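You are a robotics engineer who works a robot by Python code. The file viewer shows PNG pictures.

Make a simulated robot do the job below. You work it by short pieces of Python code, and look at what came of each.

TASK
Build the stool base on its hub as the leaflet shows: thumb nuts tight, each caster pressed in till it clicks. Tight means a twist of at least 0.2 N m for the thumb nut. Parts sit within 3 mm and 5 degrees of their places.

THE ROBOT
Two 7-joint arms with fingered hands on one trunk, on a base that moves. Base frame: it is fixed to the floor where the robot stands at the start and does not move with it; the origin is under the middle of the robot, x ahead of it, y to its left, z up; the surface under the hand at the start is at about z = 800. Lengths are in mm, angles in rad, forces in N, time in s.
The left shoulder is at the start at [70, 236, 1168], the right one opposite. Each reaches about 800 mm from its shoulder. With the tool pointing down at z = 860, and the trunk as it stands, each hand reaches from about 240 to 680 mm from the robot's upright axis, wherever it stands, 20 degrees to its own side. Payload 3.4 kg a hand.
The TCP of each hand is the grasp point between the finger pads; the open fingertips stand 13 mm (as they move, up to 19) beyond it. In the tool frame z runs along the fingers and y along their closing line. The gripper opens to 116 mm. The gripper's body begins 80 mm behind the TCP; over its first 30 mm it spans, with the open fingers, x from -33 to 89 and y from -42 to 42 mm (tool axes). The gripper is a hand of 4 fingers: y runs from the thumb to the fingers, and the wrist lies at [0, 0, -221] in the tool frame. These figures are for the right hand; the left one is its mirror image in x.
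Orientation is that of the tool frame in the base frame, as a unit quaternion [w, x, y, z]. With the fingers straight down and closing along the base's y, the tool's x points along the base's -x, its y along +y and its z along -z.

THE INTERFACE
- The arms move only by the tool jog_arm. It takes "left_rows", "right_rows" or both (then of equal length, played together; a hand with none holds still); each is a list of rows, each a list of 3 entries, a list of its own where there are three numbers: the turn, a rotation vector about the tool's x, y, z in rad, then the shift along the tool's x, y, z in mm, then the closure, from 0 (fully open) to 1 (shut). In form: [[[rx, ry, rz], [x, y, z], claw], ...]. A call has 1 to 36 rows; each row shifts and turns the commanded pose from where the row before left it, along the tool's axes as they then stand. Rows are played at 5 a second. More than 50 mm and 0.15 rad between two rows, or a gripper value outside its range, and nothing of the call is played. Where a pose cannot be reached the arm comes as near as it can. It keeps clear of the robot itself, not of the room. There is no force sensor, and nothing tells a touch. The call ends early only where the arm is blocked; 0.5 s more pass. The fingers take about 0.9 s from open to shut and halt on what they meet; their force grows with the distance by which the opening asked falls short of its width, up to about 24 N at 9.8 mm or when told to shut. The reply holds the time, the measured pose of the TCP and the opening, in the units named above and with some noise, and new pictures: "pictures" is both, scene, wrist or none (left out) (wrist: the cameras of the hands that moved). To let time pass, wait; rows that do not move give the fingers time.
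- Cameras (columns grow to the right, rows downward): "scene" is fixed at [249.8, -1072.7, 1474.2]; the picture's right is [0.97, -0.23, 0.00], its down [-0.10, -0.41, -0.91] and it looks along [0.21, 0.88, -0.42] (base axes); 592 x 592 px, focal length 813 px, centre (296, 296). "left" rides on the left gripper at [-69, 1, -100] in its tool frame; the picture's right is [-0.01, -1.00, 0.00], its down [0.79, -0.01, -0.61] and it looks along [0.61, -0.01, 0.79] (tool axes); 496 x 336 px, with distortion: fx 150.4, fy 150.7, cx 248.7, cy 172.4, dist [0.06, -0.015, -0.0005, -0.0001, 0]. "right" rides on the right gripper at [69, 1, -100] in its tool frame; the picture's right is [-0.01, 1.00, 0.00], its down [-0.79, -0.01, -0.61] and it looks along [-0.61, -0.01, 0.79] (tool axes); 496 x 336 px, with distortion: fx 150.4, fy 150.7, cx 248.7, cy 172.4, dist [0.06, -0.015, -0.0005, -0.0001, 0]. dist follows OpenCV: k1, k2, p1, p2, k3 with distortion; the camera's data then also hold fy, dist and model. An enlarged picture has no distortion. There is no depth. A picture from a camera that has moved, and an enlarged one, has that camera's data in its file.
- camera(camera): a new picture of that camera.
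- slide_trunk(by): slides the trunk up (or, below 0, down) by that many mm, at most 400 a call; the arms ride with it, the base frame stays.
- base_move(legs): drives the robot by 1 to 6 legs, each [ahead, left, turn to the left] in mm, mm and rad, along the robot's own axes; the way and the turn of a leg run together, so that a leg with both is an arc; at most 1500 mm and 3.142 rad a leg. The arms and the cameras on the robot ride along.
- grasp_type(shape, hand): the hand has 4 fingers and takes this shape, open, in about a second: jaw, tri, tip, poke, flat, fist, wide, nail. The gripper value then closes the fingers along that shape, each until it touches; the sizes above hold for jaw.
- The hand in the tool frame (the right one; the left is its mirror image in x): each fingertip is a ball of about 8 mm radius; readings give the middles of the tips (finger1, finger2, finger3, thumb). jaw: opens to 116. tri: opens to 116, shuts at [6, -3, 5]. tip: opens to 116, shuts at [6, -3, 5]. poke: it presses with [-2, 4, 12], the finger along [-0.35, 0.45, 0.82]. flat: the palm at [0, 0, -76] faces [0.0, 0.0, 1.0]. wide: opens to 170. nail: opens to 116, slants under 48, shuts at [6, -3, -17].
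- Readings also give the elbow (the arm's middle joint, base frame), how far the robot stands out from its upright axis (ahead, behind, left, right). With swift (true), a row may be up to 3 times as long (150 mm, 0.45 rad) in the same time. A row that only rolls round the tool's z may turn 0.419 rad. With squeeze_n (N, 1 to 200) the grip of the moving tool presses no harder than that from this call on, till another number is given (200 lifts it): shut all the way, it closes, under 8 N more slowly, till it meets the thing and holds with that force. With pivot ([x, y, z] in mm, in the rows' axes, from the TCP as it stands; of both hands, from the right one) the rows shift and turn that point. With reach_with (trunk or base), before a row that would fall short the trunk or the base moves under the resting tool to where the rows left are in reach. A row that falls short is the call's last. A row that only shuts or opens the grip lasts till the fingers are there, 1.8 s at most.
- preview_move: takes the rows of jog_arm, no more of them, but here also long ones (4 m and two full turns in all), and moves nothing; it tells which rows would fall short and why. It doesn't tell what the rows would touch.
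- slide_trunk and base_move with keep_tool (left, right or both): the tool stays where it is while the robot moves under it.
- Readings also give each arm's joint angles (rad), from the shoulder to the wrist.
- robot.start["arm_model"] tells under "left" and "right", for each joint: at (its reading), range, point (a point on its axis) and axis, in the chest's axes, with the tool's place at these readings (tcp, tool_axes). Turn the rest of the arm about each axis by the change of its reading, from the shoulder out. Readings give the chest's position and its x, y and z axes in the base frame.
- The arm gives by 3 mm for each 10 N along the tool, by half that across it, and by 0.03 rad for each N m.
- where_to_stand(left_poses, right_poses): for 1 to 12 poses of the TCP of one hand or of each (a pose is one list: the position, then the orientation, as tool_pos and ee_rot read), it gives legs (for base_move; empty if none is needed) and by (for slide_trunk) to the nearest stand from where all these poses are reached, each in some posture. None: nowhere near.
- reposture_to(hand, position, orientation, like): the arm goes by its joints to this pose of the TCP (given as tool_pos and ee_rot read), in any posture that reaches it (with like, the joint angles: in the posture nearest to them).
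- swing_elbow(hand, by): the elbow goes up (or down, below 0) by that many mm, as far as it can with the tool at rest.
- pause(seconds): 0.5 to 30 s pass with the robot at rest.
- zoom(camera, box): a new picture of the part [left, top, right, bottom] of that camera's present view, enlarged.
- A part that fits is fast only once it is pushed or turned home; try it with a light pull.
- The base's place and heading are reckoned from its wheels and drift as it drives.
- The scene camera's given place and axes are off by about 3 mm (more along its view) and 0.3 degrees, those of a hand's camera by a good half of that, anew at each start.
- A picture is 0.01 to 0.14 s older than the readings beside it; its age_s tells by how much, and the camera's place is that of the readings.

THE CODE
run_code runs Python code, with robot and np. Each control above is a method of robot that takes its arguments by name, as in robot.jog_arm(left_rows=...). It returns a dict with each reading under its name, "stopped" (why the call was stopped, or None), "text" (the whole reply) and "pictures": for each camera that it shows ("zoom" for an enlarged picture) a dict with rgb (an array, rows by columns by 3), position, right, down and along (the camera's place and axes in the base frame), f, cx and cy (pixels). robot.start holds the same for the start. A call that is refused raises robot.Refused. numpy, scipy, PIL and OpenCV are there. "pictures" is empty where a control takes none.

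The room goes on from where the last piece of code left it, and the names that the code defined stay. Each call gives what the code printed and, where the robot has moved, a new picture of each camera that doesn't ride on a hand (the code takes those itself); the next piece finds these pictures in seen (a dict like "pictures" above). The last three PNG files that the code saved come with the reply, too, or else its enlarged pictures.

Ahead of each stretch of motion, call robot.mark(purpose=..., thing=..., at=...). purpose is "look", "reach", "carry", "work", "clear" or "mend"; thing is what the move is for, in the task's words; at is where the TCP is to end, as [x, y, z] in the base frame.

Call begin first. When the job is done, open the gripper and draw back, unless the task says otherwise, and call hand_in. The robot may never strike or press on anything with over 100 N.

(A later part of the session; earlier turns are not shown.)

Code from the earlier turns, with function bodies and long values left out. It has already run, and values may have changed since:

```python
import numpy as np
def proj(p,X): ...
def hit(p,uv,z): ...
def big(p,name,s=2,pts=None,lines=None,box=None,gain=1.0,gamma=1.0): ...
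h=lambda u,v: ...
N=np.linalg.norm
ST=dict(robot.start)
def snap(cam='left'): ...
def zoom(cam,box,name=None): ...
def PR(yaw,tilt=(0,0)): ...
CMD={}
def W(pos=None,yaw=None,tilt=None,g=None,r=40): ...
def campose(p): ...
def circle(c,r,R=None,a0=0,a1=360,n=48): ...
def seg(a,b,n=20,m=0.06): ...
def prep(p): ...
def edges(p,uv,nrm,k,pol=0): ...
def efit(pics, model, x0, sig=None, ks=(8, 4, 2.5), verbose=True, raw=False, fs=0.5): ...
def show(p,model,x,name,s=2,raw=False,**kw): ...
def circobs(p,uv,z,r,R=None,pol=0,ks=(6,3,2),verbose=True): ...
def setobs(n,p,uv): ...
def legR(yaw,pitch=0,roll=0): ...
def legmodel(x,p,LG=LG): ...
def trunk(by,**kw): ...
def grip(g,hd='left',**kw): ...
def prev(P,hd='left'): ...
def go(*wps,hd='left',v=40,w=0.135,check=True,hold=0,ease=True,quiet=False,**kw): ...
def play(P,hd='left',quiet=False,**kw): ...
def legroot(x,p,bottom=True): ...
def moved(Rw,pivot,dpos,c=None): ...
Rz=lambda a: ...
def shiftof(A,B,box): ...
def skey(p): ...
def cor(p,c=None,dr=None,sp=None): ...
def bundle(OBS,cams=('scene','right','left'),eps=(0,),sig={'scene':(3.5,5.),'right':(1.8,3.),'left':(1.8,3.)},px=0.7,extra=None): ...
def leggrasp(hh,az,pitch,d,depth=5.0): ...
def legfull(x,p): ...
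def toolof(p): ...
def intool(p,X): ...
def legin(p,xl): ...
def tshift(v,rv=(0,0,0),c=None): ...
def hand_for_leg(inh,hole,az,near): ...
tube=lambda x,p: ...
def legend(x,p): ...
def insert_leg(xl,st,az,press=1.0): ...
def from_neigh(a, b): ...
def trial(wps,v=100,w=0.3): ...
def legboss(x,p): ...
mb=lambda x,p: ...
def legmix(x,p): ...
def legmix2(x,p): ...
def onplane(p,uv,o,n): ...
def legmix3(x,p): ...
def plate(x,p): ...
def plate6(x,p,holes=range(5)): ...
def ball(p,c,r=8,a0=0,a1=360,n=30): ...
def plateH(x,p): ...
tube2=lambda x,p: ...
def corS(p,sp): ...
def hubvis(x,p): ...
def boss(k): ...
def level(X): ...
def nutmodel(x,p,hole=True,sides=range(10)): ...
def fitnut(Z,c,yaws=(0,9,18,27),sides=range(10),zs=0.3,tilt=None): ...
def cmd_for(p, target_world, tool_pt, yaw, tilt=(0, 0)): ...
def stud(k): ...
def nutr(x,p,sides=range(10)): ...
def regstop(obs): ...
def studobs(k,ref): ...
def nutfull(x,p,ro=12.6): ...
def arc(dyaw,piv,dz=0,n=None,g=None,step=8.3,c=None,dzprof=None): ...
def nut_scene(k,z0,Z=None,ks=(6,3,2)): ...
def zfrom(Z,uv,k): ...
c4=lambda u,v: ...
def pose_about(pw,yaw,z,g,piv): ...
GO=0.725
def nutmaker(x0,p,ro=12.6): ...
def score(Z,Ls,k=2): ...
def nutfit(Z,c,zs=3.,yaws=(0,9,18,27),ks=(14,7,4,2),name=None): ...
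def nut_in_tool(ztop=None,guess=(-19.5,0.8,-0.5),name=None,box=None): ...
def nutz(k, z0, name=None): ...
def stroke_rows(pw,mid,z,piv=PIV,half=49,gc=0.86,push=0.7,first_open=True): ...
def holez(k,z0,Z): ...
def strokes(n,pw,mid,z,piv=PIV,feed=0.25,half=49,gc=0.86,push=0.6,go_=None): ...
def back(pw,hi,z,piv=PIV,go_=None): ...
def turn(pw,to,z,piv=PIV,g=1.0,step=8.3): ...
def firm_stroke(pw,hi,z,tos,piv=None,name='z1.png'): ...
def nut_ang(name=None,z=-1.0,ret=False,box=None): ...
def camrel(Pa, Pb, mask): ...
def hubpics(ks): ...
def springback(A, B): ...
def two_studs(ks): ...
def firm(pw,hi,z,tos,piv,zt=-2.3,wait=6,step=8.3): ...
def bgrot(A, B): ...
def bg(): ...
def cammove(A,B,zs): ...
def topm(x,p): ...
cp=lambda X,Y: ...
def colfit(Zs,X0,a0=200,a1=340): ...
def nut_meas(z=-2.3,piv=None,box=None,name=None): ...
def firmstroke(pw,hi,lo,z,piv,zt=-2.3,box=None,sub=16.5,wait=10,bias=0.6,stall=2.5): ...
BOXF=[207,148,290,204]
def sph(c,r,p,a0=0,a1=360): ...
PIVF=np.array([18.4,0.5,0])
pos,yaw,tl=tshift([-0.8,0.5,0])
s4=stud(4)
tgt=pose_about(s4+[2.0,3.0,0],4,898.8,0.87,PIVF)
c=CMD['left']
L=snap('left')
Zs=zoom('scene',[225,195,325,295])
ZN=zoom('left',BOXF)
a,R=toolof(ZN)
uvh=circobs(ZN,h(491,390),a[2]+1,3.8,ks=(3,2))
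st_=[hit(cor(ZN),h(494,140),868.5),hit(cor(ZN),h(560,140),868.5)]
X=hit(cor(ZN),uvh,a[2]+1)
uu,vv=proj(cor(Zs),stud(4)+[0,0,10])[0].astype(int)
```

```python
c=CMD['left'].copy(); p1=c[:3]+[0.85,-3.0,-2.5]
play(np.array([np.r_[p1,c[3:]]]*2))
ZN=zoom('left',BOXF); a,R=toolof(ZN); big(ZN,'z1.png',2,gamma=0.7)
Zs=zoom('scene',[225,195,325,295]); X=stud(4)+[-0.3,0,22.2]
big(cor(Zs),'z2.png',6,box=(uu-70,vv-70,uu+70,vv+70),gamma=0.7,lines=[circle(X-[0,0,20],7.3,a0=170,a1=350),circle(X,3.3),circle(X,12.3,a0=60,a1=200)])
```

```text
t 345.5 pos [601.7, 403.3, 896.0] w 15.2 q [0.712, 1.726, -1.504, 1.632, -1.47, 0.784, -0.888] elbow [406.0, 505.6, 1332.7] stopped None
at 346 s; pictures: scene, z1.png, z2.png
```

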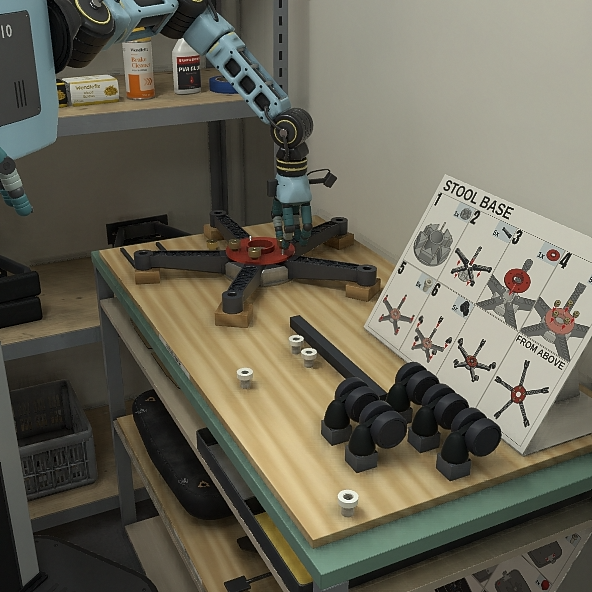

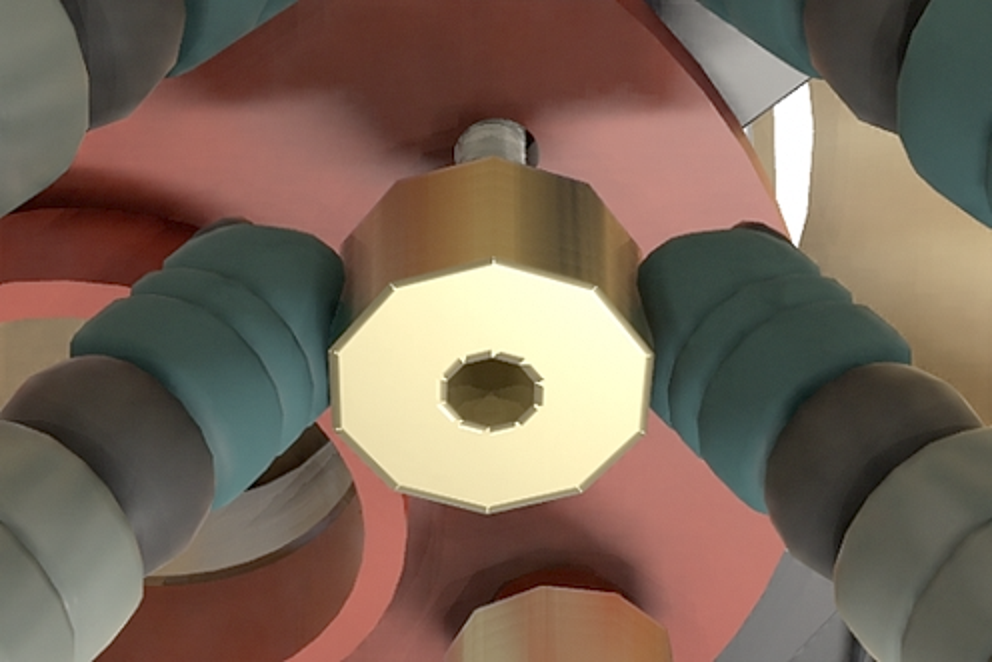

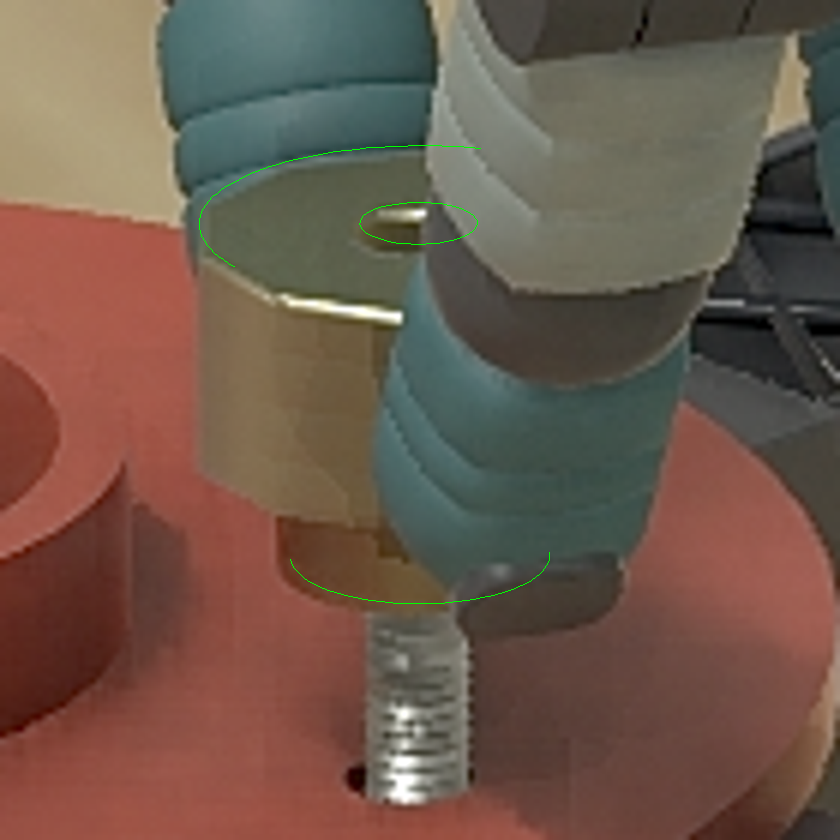

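```python
c=CMD['left'].copy(); p1=c[:3]+[0.4,-0.1,-1.5]
play(np.array([np.r_[p1,c[3:]],np.r_[p1-[0,0,3],c[3:]],np.r_[p1-[0,0,7.1],c[3:]],np.r_[p1-[0,0,7.1],c[3:]]]))
print(nut_meas(0,np.array([19.4,0.4,0]),BOXF,'z1.png'))
Zs=zoom('scene',[225,195,325,295]); X=stud(4)+[-0.3,0,13.1]
big(cor(Zs),'z2.png',6,box=(uu-70,vv-70,uu+70,vv+70),gamma=0.7,lines=[circle(X-[0,0,20],7.3,a0=170,a1=350),circle(X,3.3),circle(X,12.3,a0=60,a1=200)]); print(CMD['left'])
```

```text
t 346.8 pos [603.9, 403.7, 887.0] w 15.1 q [0.703, 1.7, -1.511, 1.604, -1.47, 0.77, -0.892] elbow [412.9, 505.4, 1325.6] stopped None
(array([20.52,  1.18,  0.  ]), np.float64(19.826796272268542), 6.340522766113281, np.float64(-0.19699070811356023))
[603.94 402.8  887.7    4.     0.     0.     0.87]
at 347 s; pictures: scene, z1.png, z2.png
```

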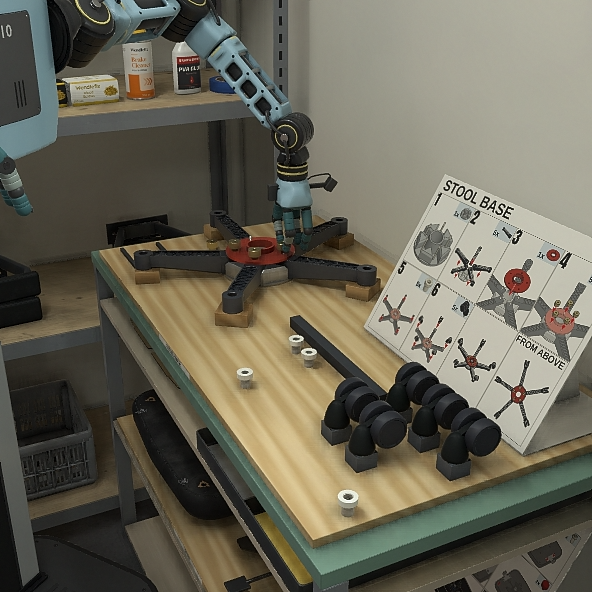

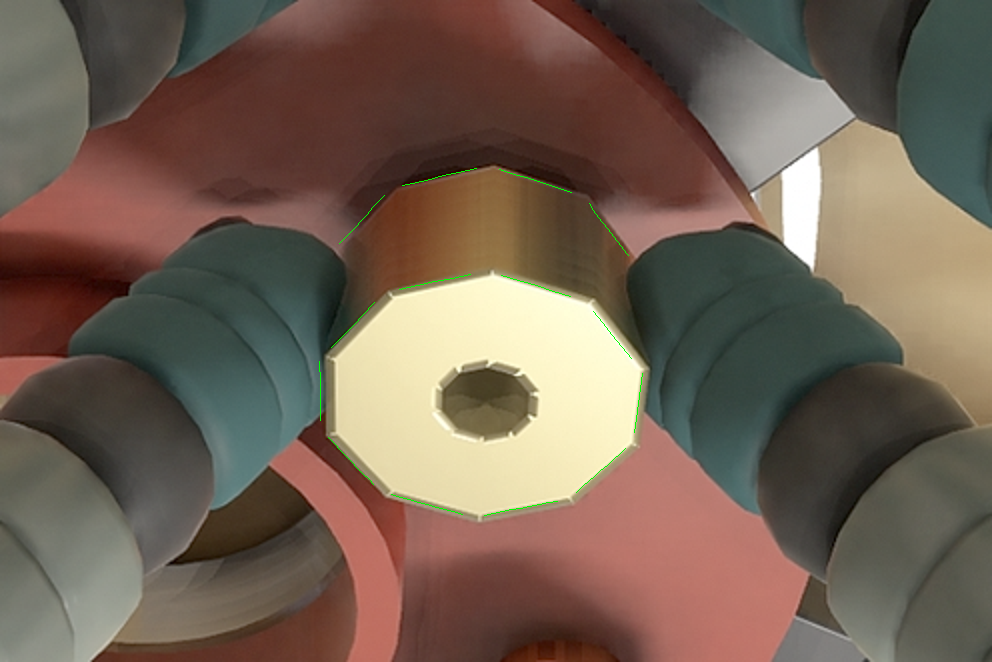

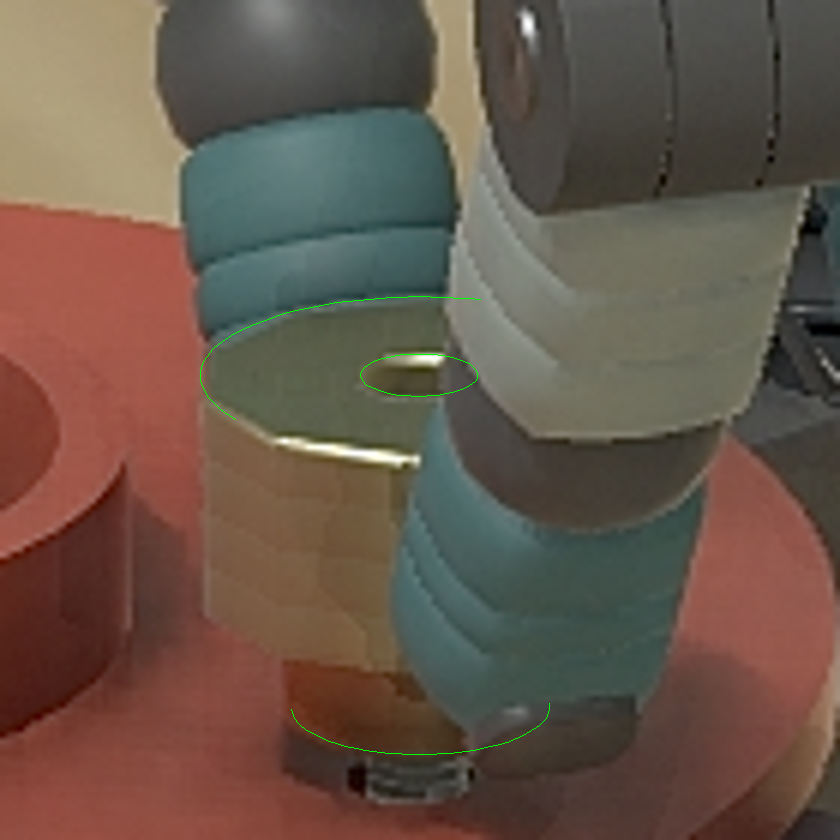

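```python
c=CMD['left'].copy(); pw4=c[:3]+PR(c[3]).apply([20.0,1.0,0]); print(pw4)
robot.mark(purpose='work',thing='thumb nut',at=[float(c[0]),float(c[1]),883.0])
piv0=np.array([19.7,0.6,0])
P=[pose_about(pw4,4,887.0,0.87,piv0)]+[pose_about(pw4,4-94*f,886.4,0.87,piv0) for f in (.1,.3,.55,.8,1.)]
print(prev(np.array([pose_about(pw4,4-95*f,884,0.87,piv0) for f in np.linspace(0,1,14)[1:]])))
play(np.array(P),swift=True)
print(nut_meas(-1,PIVF,BOXF,'z1.png'))
Za=nutz(4,889.3,'z2.png'); print(holez(4,889.3,Za))
```

```text
[583.92 402.4  887.7 ]
every row is in reach
t 348.6 pos [582.0, 382.7, 888.0] w 15.1 q [0.717, 1.726, -1.524, 1.726, -1.564, 0.761, -2.4] elbow [406.2, 505.9, 1330.2] stopped None
(array([21.01,  1.05, -1.  ]), np.float64(35.58523921203454), 6.89899206161499, np.float64(-0.3227606531063998))
[ -0.59 889.18]
at 349 s; pictures: scene, z1.png, z2.png
```

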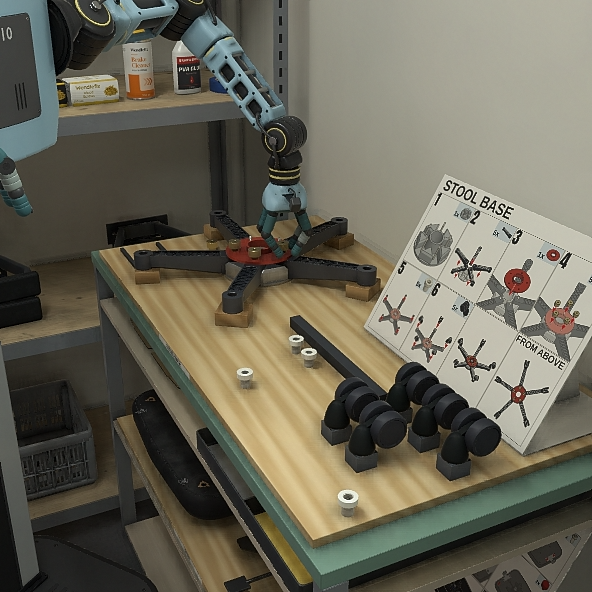

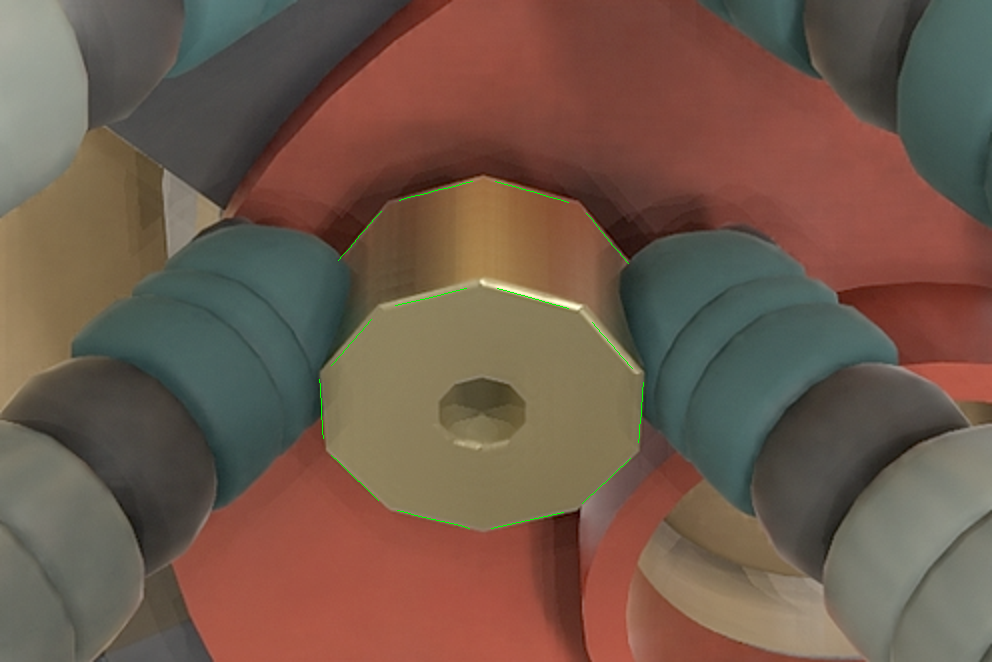

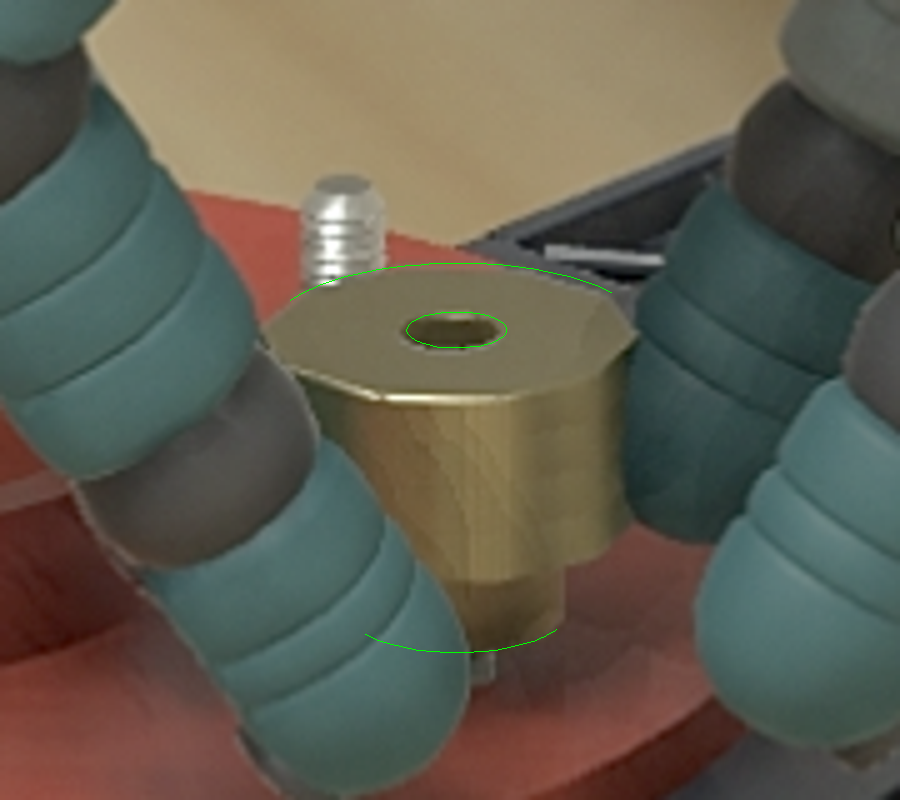

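```python
PIVF=np.array([18.4,0.6,0]); pw4=pw4+PR(-90).apply([0.65,0.2,0])
z=strokes(6,pw4,-42,886.6,piv=PIVF,half=49)
print(nut_meas(-2.3,PIVF,BOXF,'z1.png'))
Za=nutz(4,887.7,'z2.png'); print(holez(4,887.7,Za),z)
```

```text
t 370.0 pos [582.2, 386.9, 884.6] w 15.4 q [0.649, 1.73, -1.473, 1.723, -1.546, 0.742, -2.426] elbow [406.5, 503.4, 1330.3] stopped None took 21.4
(array([17.28,  1.35, -2.29]), np.float64(22.422183529268647), 6.493727207183838, np.float64(0.04975623821184172))
[ -0.71 888.4 ] 885.1
at 370 s; pictures: scene, z1.png, z2.png
```

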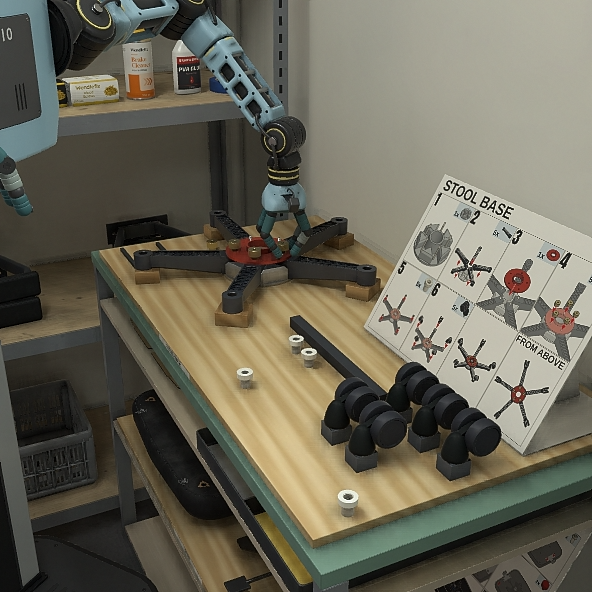

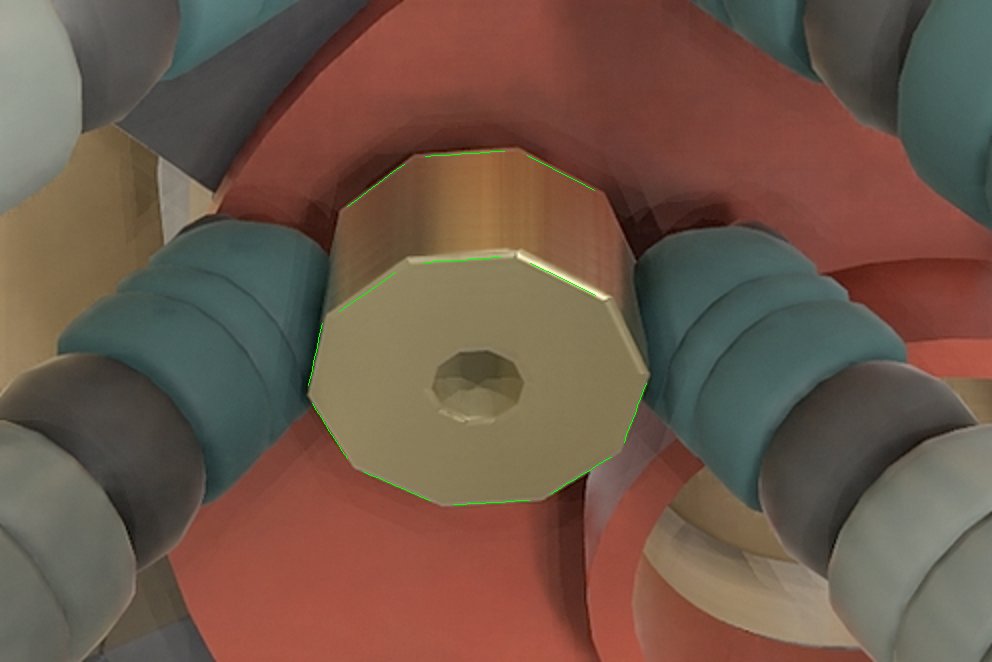

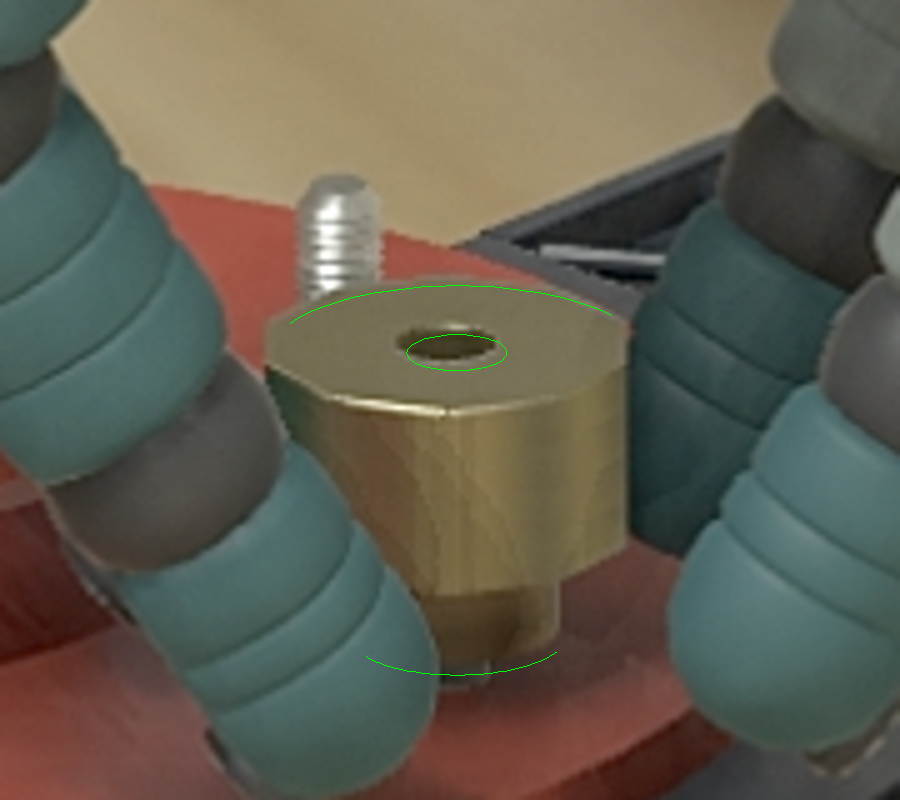

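```python
pw4=pw4+0.5*PR(-91).apply([-1.6,0.7,0])
z=strokes(3,pw4,-42,885.7,piv=PIVF,half=49)
print(nut_meas(-2.3,PIVF,BOXF,'z1.png'),ST['left_fingertips'])
Za=nutz(4,887.7,'z2.png'); print(holez(4,887.7,Za),z)
```

```text
t 381.0 pos [583.4, 385.2, 884.7] w 16.6 q [0.717, 1.719, -1.534, 1.719, -1.571, 0.75, -2.41] elbow [408.8, 505.8, 1327.2] stopped None took 11.0
(array([18.97,  0.49, -2.3 ]), np.float64(22.57398425729125), 6.447490692138672, np.float64(0.0631933405651921)) [[-19.0, 16.6, 5.3], [18.3, 18.0, 4.8], [19.5, -17.8, 4.9], [-18.8, -16.9, 4.8]]
[ -0.73 887.76] 884.95
at 381 s; pictures: scene, z1.png, z2.png
```

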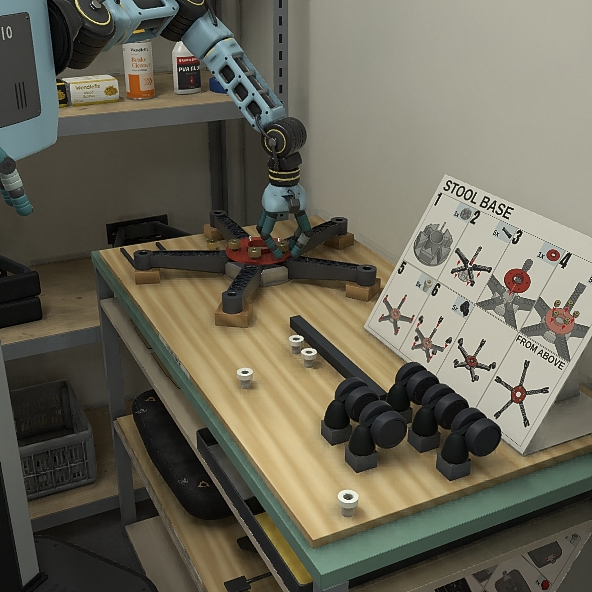

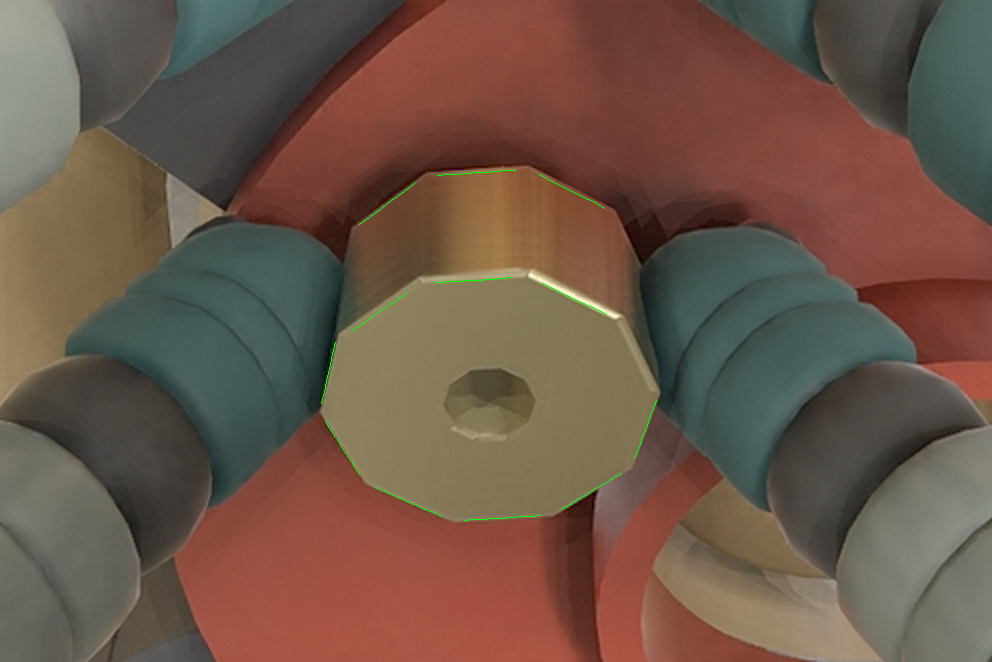

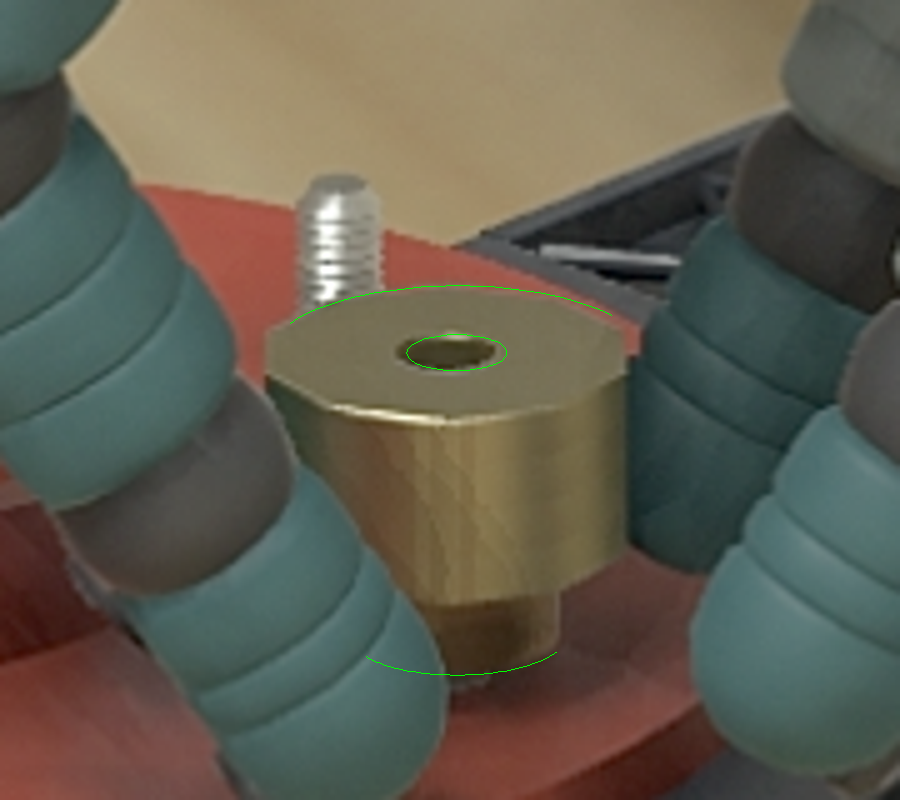

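```python
z=strokes(6,pw4,-42,885.1,piv=PIVF,half=49,gc=0.89,feed=0.24)
print(nut_meas(-2.3,PIVF,BOXF,'z1.png'),ST['left_fingertips'])
Za=nutz(4,886.4,'z2.png'); print(holez(4,886.4,Za),z)
```

```text
t 405.8 pos [581.1, 384.4, 883.2] w 17.3 q [0.679, 1.721, -1.499, 1.717, -1.557, 0.747, -2.419] elbow [405.2, 504.0, 1328.6] stopped None took 24.8
(array([19.25,  1.51, -2.3 ]), np.float64(20.870843069510805), 6.518711090087891, np.float64(-0.025586696689913424)) [[-19.0, 4.5, 0.2], [19.3, 17.3, 3.2], [18.8, -15.8, 3.1], [-18.8, -9.0, 1.0]]
[ -0.84 886.25] 883.66
at 406 s; pictures: scene, z1.png, z2.png
```

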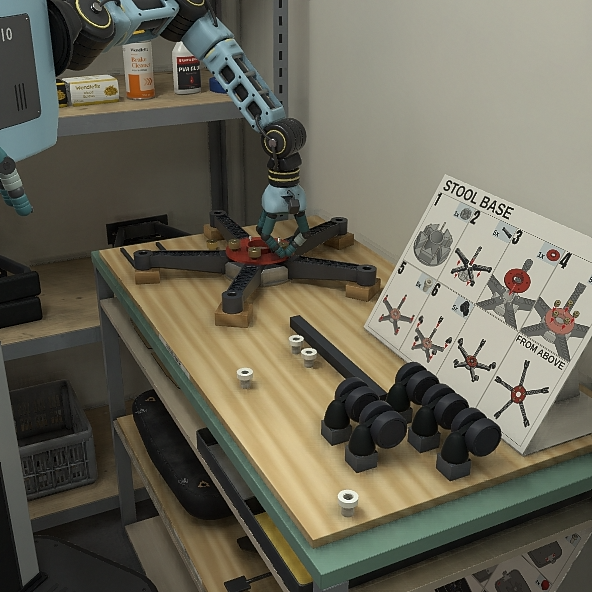

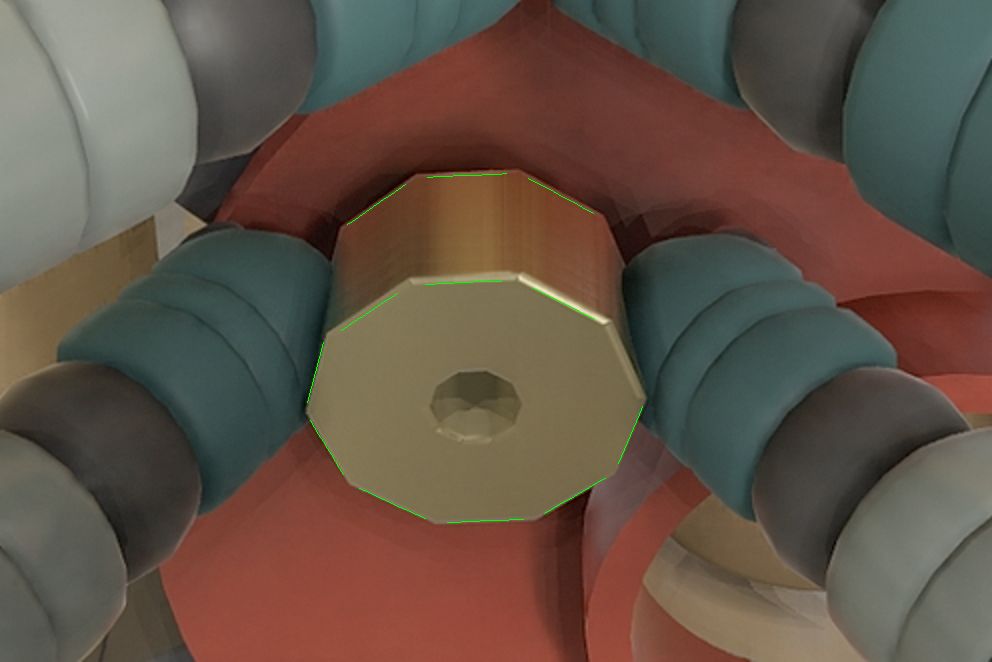

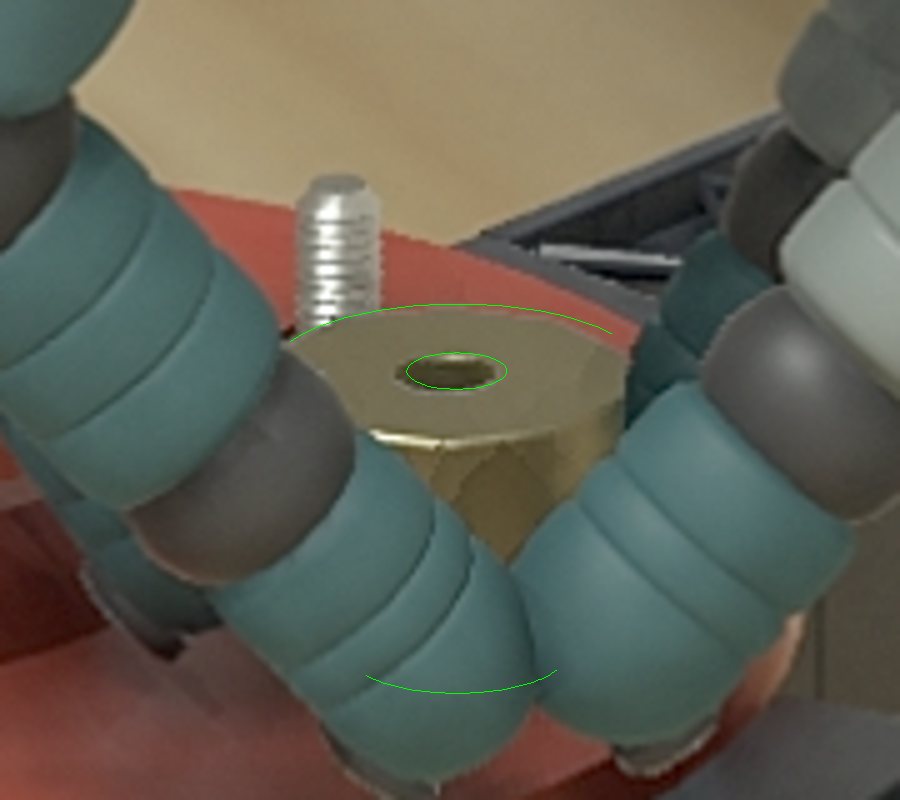

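```python
pw4=pw4+0.5*PR(-91).apply([0.5,0.8,0])
z=strokes(2,pw4,-42,883.4,piv=PIVF,half=49,gc=0.89,feed=0.25)
print(nut_meas(-2.3,PIVF,BOXF)); print(holez(4,885.8,nutz(4,885.8)))
print(firmstroke(pw4,7,-93,882.5,PIVF,box=BOXF,bias=0.0),pw4); print(holez(4,885.6,nutz(4,885.6)))
```

```text
t 418.7 pos [582.2, 385.3, 882.2] w 17.6 q [0.677, 1.714, -1.501, 1.71, -1.562, 0.749, -2.412] elbow [409.5, 504.2, 1326.3] stopped None took 12.9
(array([19.19,  1.11, -2.3 ]), np.float64(10.846063346557962), 6.711034297943115, np.float64(0.155992100156368))
[ -0.89 885.72]
open at -7.2 [18.14  2.28 -2.3 ] w 11.8 sc 6.1 lag 0.20
start yaw -7.2 [20.7  -0.02 -2.29] w 10.3 sc 7.4 lag 0.09
  yaw -23.7 [18.97  0.08 -2.3 ] w 2.5 adv 7.9 sc 8.6 lag 0.01 424.6
  yaw -40.2 [19.61 -0.23 -2.3 ] w 23.0 adv 15.5 sc 6.7 lag 0.15 425.6
  yaw -56.7 [19.51 -0.19 -2.3 ] w 6.3 adv 16.7 sc 6.8 lag 0.02 426.5
  yaw -73.2 [19.21 -0.1  -2.3 ] w 26.6 adv 15.7 sc 6.8 lag 0.04 427.5
  yaw -89.7 [18.88  0.02 -2.3 ] w 11.1 adv 15.5 sc 6.4 lag -0.10 428.4
(np.float64(71.2), True) [585.33 404.12 887.7 ]
[  0.15 885.79]
at 428 s; pictures: scene, z1.png
```

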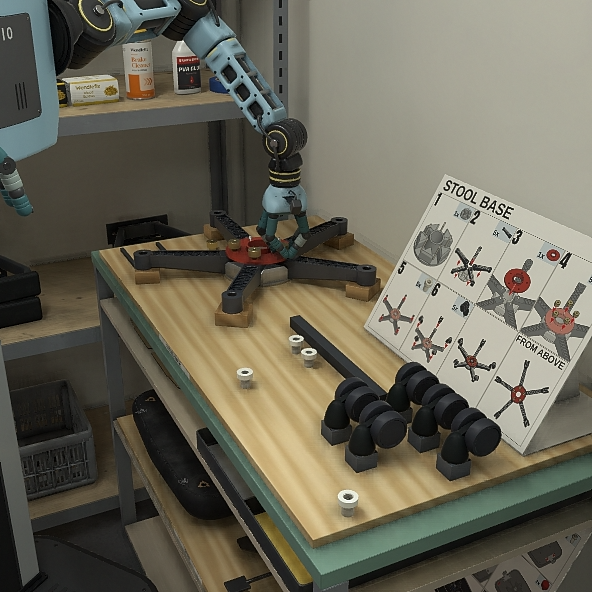

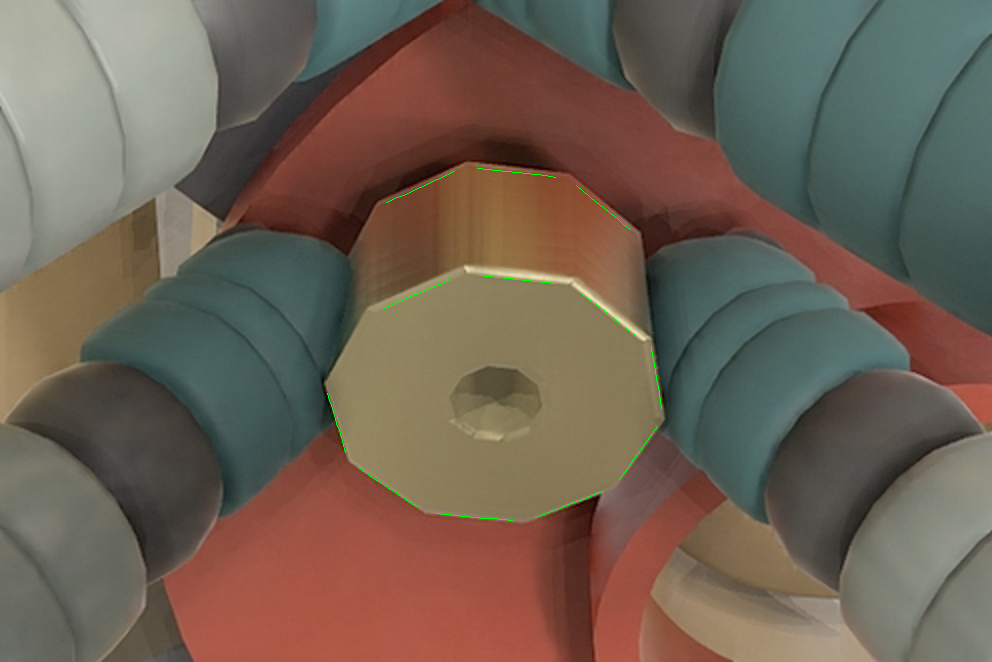

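```python
print(firmstroke(pw4,7,-93,882.3,PIVF,box=BOXF,bias=0.0),pw4); print(holez(4,885.6,nutz(4,885.6)))
```

```text
open at -7.0 [18.98 -0.52 -2.31] w 11.3 sc 5.8 lag 0.16
start yaw -7.0 [20.11  0.59 -2.29] w 10.5 sc 7.3 lag -0.10
  yaw -23.5 [20.92  0.44 -2.3 ] w 31.6 adv 14.9 sc 7.5 lag 0.23 436.4
  yaw -40.0 [21.54  0.42 -2.31] w 16.0 adv 15.6 sc 6.5 lag 0.23 439.8
(np.float64(30.5), False) [584.62 403.08 887.7 ]
[ -1.71 885.3 ]
at 443 s; pictures: scene, z1.png
```

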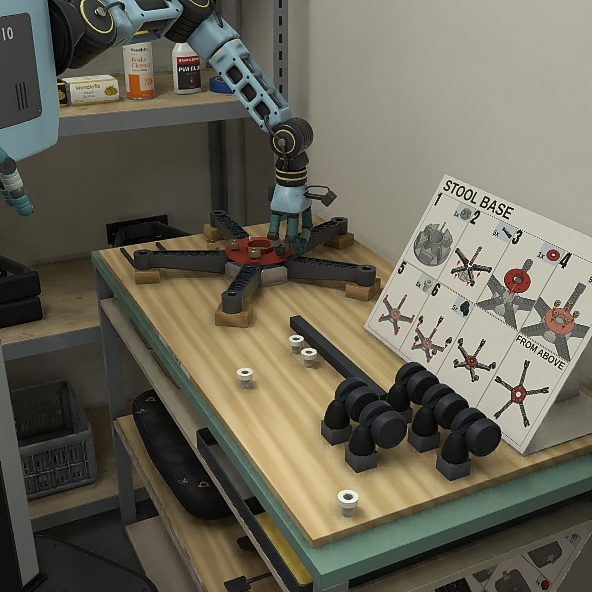

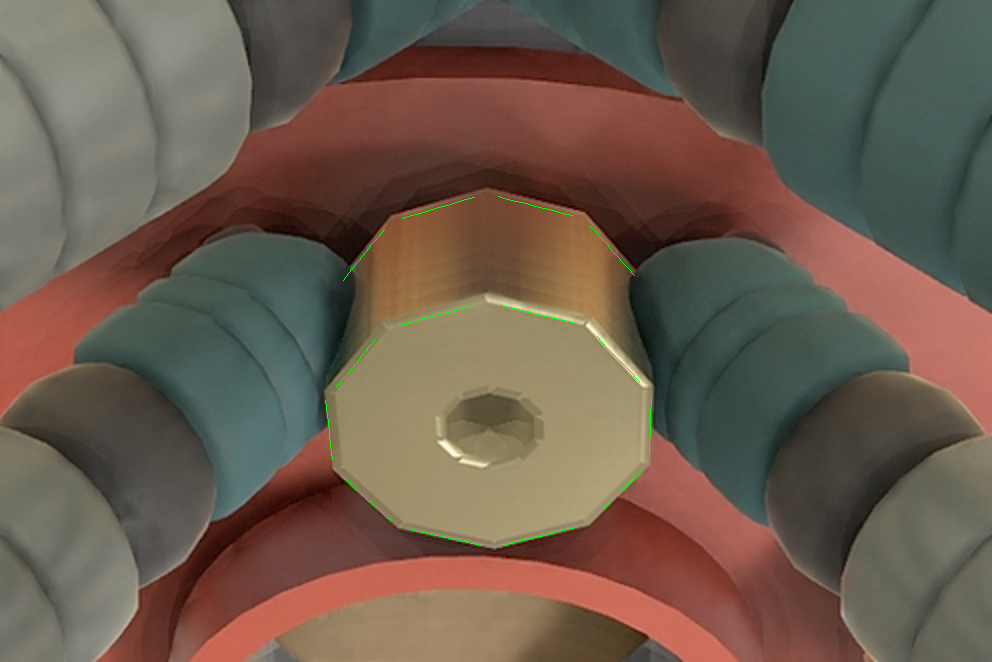

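```python
print(firmstroke(pw4,7,-93,882.3,PIVF,box=BOXF,bias=-1.0),pw4); print(holez(4,885.6,nutz(4,885.6)))
```

```text
open at -2.0 [19.54  0.41 -0.81] w 16.3 sc 6.7 lag -0.12
start yaw -2.0 [15.71  0.83 -2.3 ] w 16.2 sc 5.5 lag -0.32
  yaw -18.5 [15.15  1.1  -2.31] w 4.1 adv 12.2 sc 5.5 lag 0.54 454.5
(np.float64(12.2), False) [582.47 402.96 887.7 ]
[  0.49 884.73]
at 458 s; pictures: scene, z1.png
```

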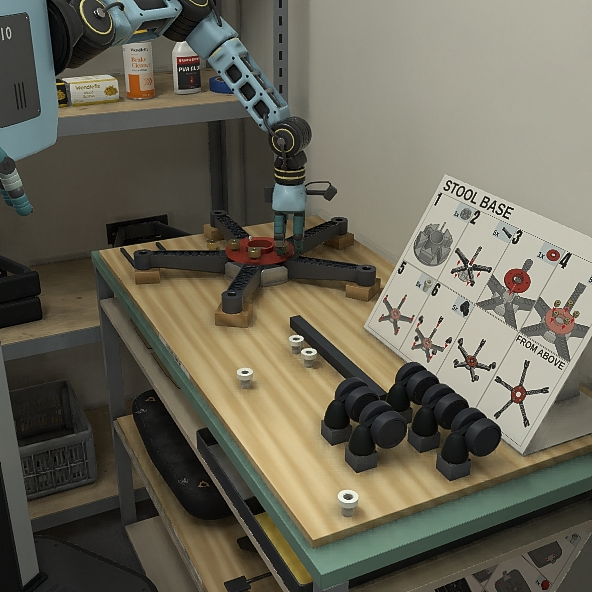

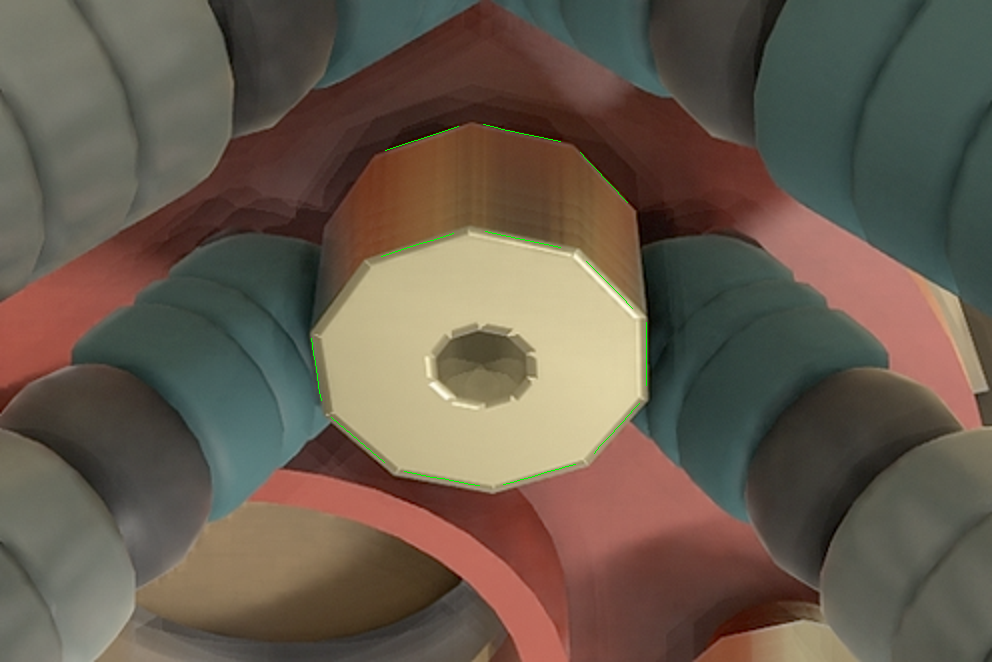

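```python
def cont(pw,lo,z,piv,zt=-2.3,box=None,sub=16.5,stall=2.5,lim=4.3,guess=None):
    g_=piv if guess is None else guess
    t,w,sc,lag=nut_meas(zt,g_,box); print('now',t,'w %.1f sc %.1f lag %.2f'%(w,sc,lag)); tot=0; y=CMD['left'][3]; low=0
    while y-sub>=lo-3:
        y-=sub; play(np.array(turn(pw,y,z,piv)),quiet=True)
        t,w2,sc,lag=nut_meas(zt,np.r_[t[0],piv[1],0],box,name='z1.png'); adv=(w-w2+9)%36-9; tot+=adv; w=w2
        print('  yaw %.1f'%y,t,'w %.1f adv %.1f sc %.1f lag %.2f'%(w,adv,sc,lag),ST['t'],ST['left_tool_pos'],CMD['left'][:3])
        low=low+1 if adv<stall else 0
        if low>=2 or abs(t[0]-piv[0])>lim or sc<4: return round(tot,1),False
    return round(tot,1),True
print(cont(pw4,-93,882.3,PIVF,box=BOXF,guess=np.array([15.2,1,0])))
```

```text
now [15.08  1.11 -2.29] w 2.8 sc 5.9 lag 0.53
  yaw -35.0 [15.08  1.09 -2.3 ] w 27.0 adv 11.8 sc 6.5 lag 0.38 462.7 [593.8, 394.3, 881.5] [597.19 391.91 882.3 ]
  yaw -51.5 [14.16  1.39 -2.29] w 16.9 adv 10.1 sc 6.3 lag 0.40 466.2 [590.1, 392.2, 881.7] [593.45 388.18 882.3 ]
  yaw -68.0 [ 9.31  2.62 -2.31] w 9.9 adv 7.0 sc 4.1 lag 0.26 469.9 [584.3, 394.8, 881.2] [588.8  385.67 882.3 ]
(np.float64(28.9), False)
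at 471 s; pictures: scene, z1.png
```

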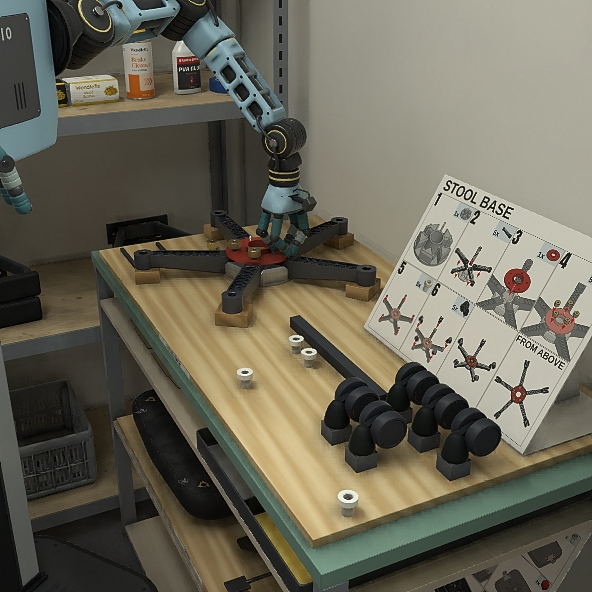

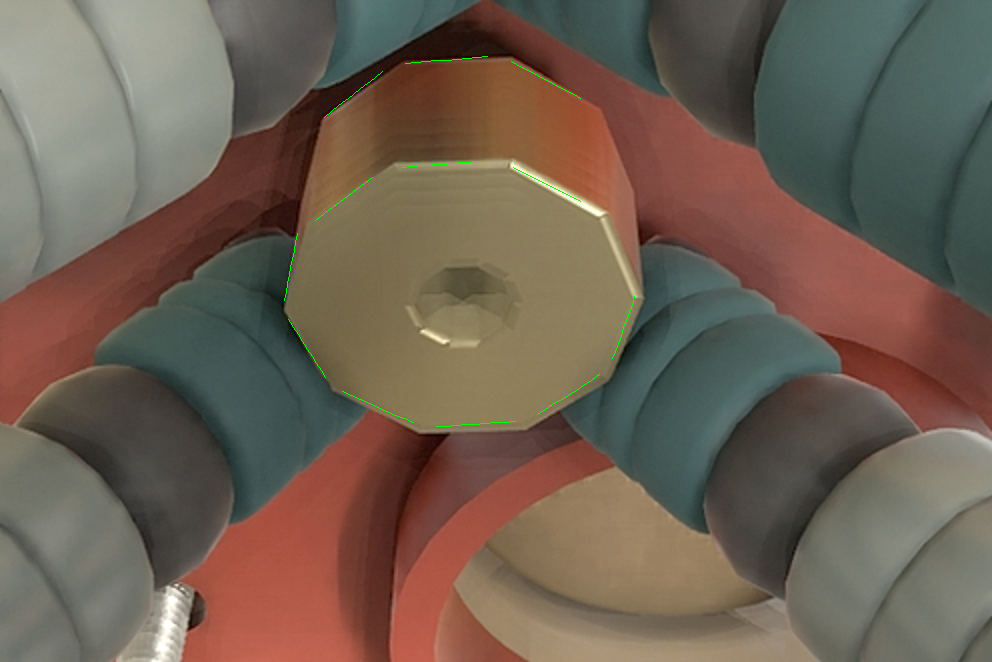

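```python
r=grip(GO)
print(nut_meas(-2.3,PIVF,BOXF)); print(holez(4,885.6,nutz(4,885.6)))
def regrip(pw,hi,z,piv,zt=-2.3,box=None,wait=9,bias=0.0,rel=0.0):
    t,w,sc,lag=nut_meas(zt,piv,box)
    st=(w-90-rel)%36; st=st+36*np.floor((hi+2-st)/36)
    c=CMD['left']; n=max(1,int(np.ceil(abs(st-c[3])/24.5)))
    P=([np.r_[c[:6],GO]] if c[6]>GO+0.01 else [])+[pose_about(pw,c[3]+(st-c[3])*f,z,GO,piv) for f in np.linspace(0,1,n+1)[1:]]
    play(np.array(P+[P[-1]]),swift=True,quiet=True)
    t,w,sc,lag=nut_meas(zt,piv,box); print('open at %.1f'%st,t,'w %.1f sc %.1f lag %.2f'%(w,sc,lag),ST['left_tool_pos'],CMD['left'][:3])
    if abs(t[2]-zt)>0.2: t=t+(zt-t[2])*(t-[-69,1,-100])/(t[2]+100)
    e=np.r_[t[:2]-piv[:2]-[bias,0],0]
    if sc>4 and N(e)<4: pw[:2]+=PR(st).apply(e)[:2]
    play(np.array([pose_about(pw,st,z,1.0,piv)]*wait),swift=True,quiet=True)
regrip(pw4,7,882.3,PIVF,box=BOXF,bias=0.3)
print(cont(pw4,-60,882.3,PIVF,box=BOXF,lim=3.6,sub=12))
```

```text
t 474.8 pos [586.3, 387.3, 882.7] w 31.4 q [0.56, 1.712, -1.393, 1.691, -1.527, 0.733, -2.037] elbow [409.5, 501.7, 1329.4] stopped None
[[-19.0, 23.1, 4.7], [18.7, 23.4, 5.1], [18.2, -24.3, 4.8], [-19.6, -24.4, 4.6]]
(array([17.03,  2.53, -2.29]), np.float64(7.233637107026385), 6.474647521972656, np.float64(0.07081786223326958))
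[ -1.02 885.17]
open at -10.8 [15.6   0.19 -2.31] w 8.4 sc 5.9 lag 0.21 [598.0, 399.7, 883.5] [600.44 398.93 882.3 ]
now [18.9   0.31 -2.29] w 7.2 sc 6.1 lag 0.13
  yaw -22.8 [19.47  0.6  -2.3 ] w 8.6 adv -1.4 sc 6.3 lag 0.06 481.6 [601.3, 396.3, 882.4] [602.18 394.31 882.3 ]
  yaw -34.8 [17.86  0.43 -3.76] w 6.6 adv 2.0 sc 8.5 lag 0.29 485.1 [596.6, 392.6, 882.1] [600.22 391.   882.3 ]
(np.float64(0.6), False)
at 486 s; pictures: scene, z1.png
```

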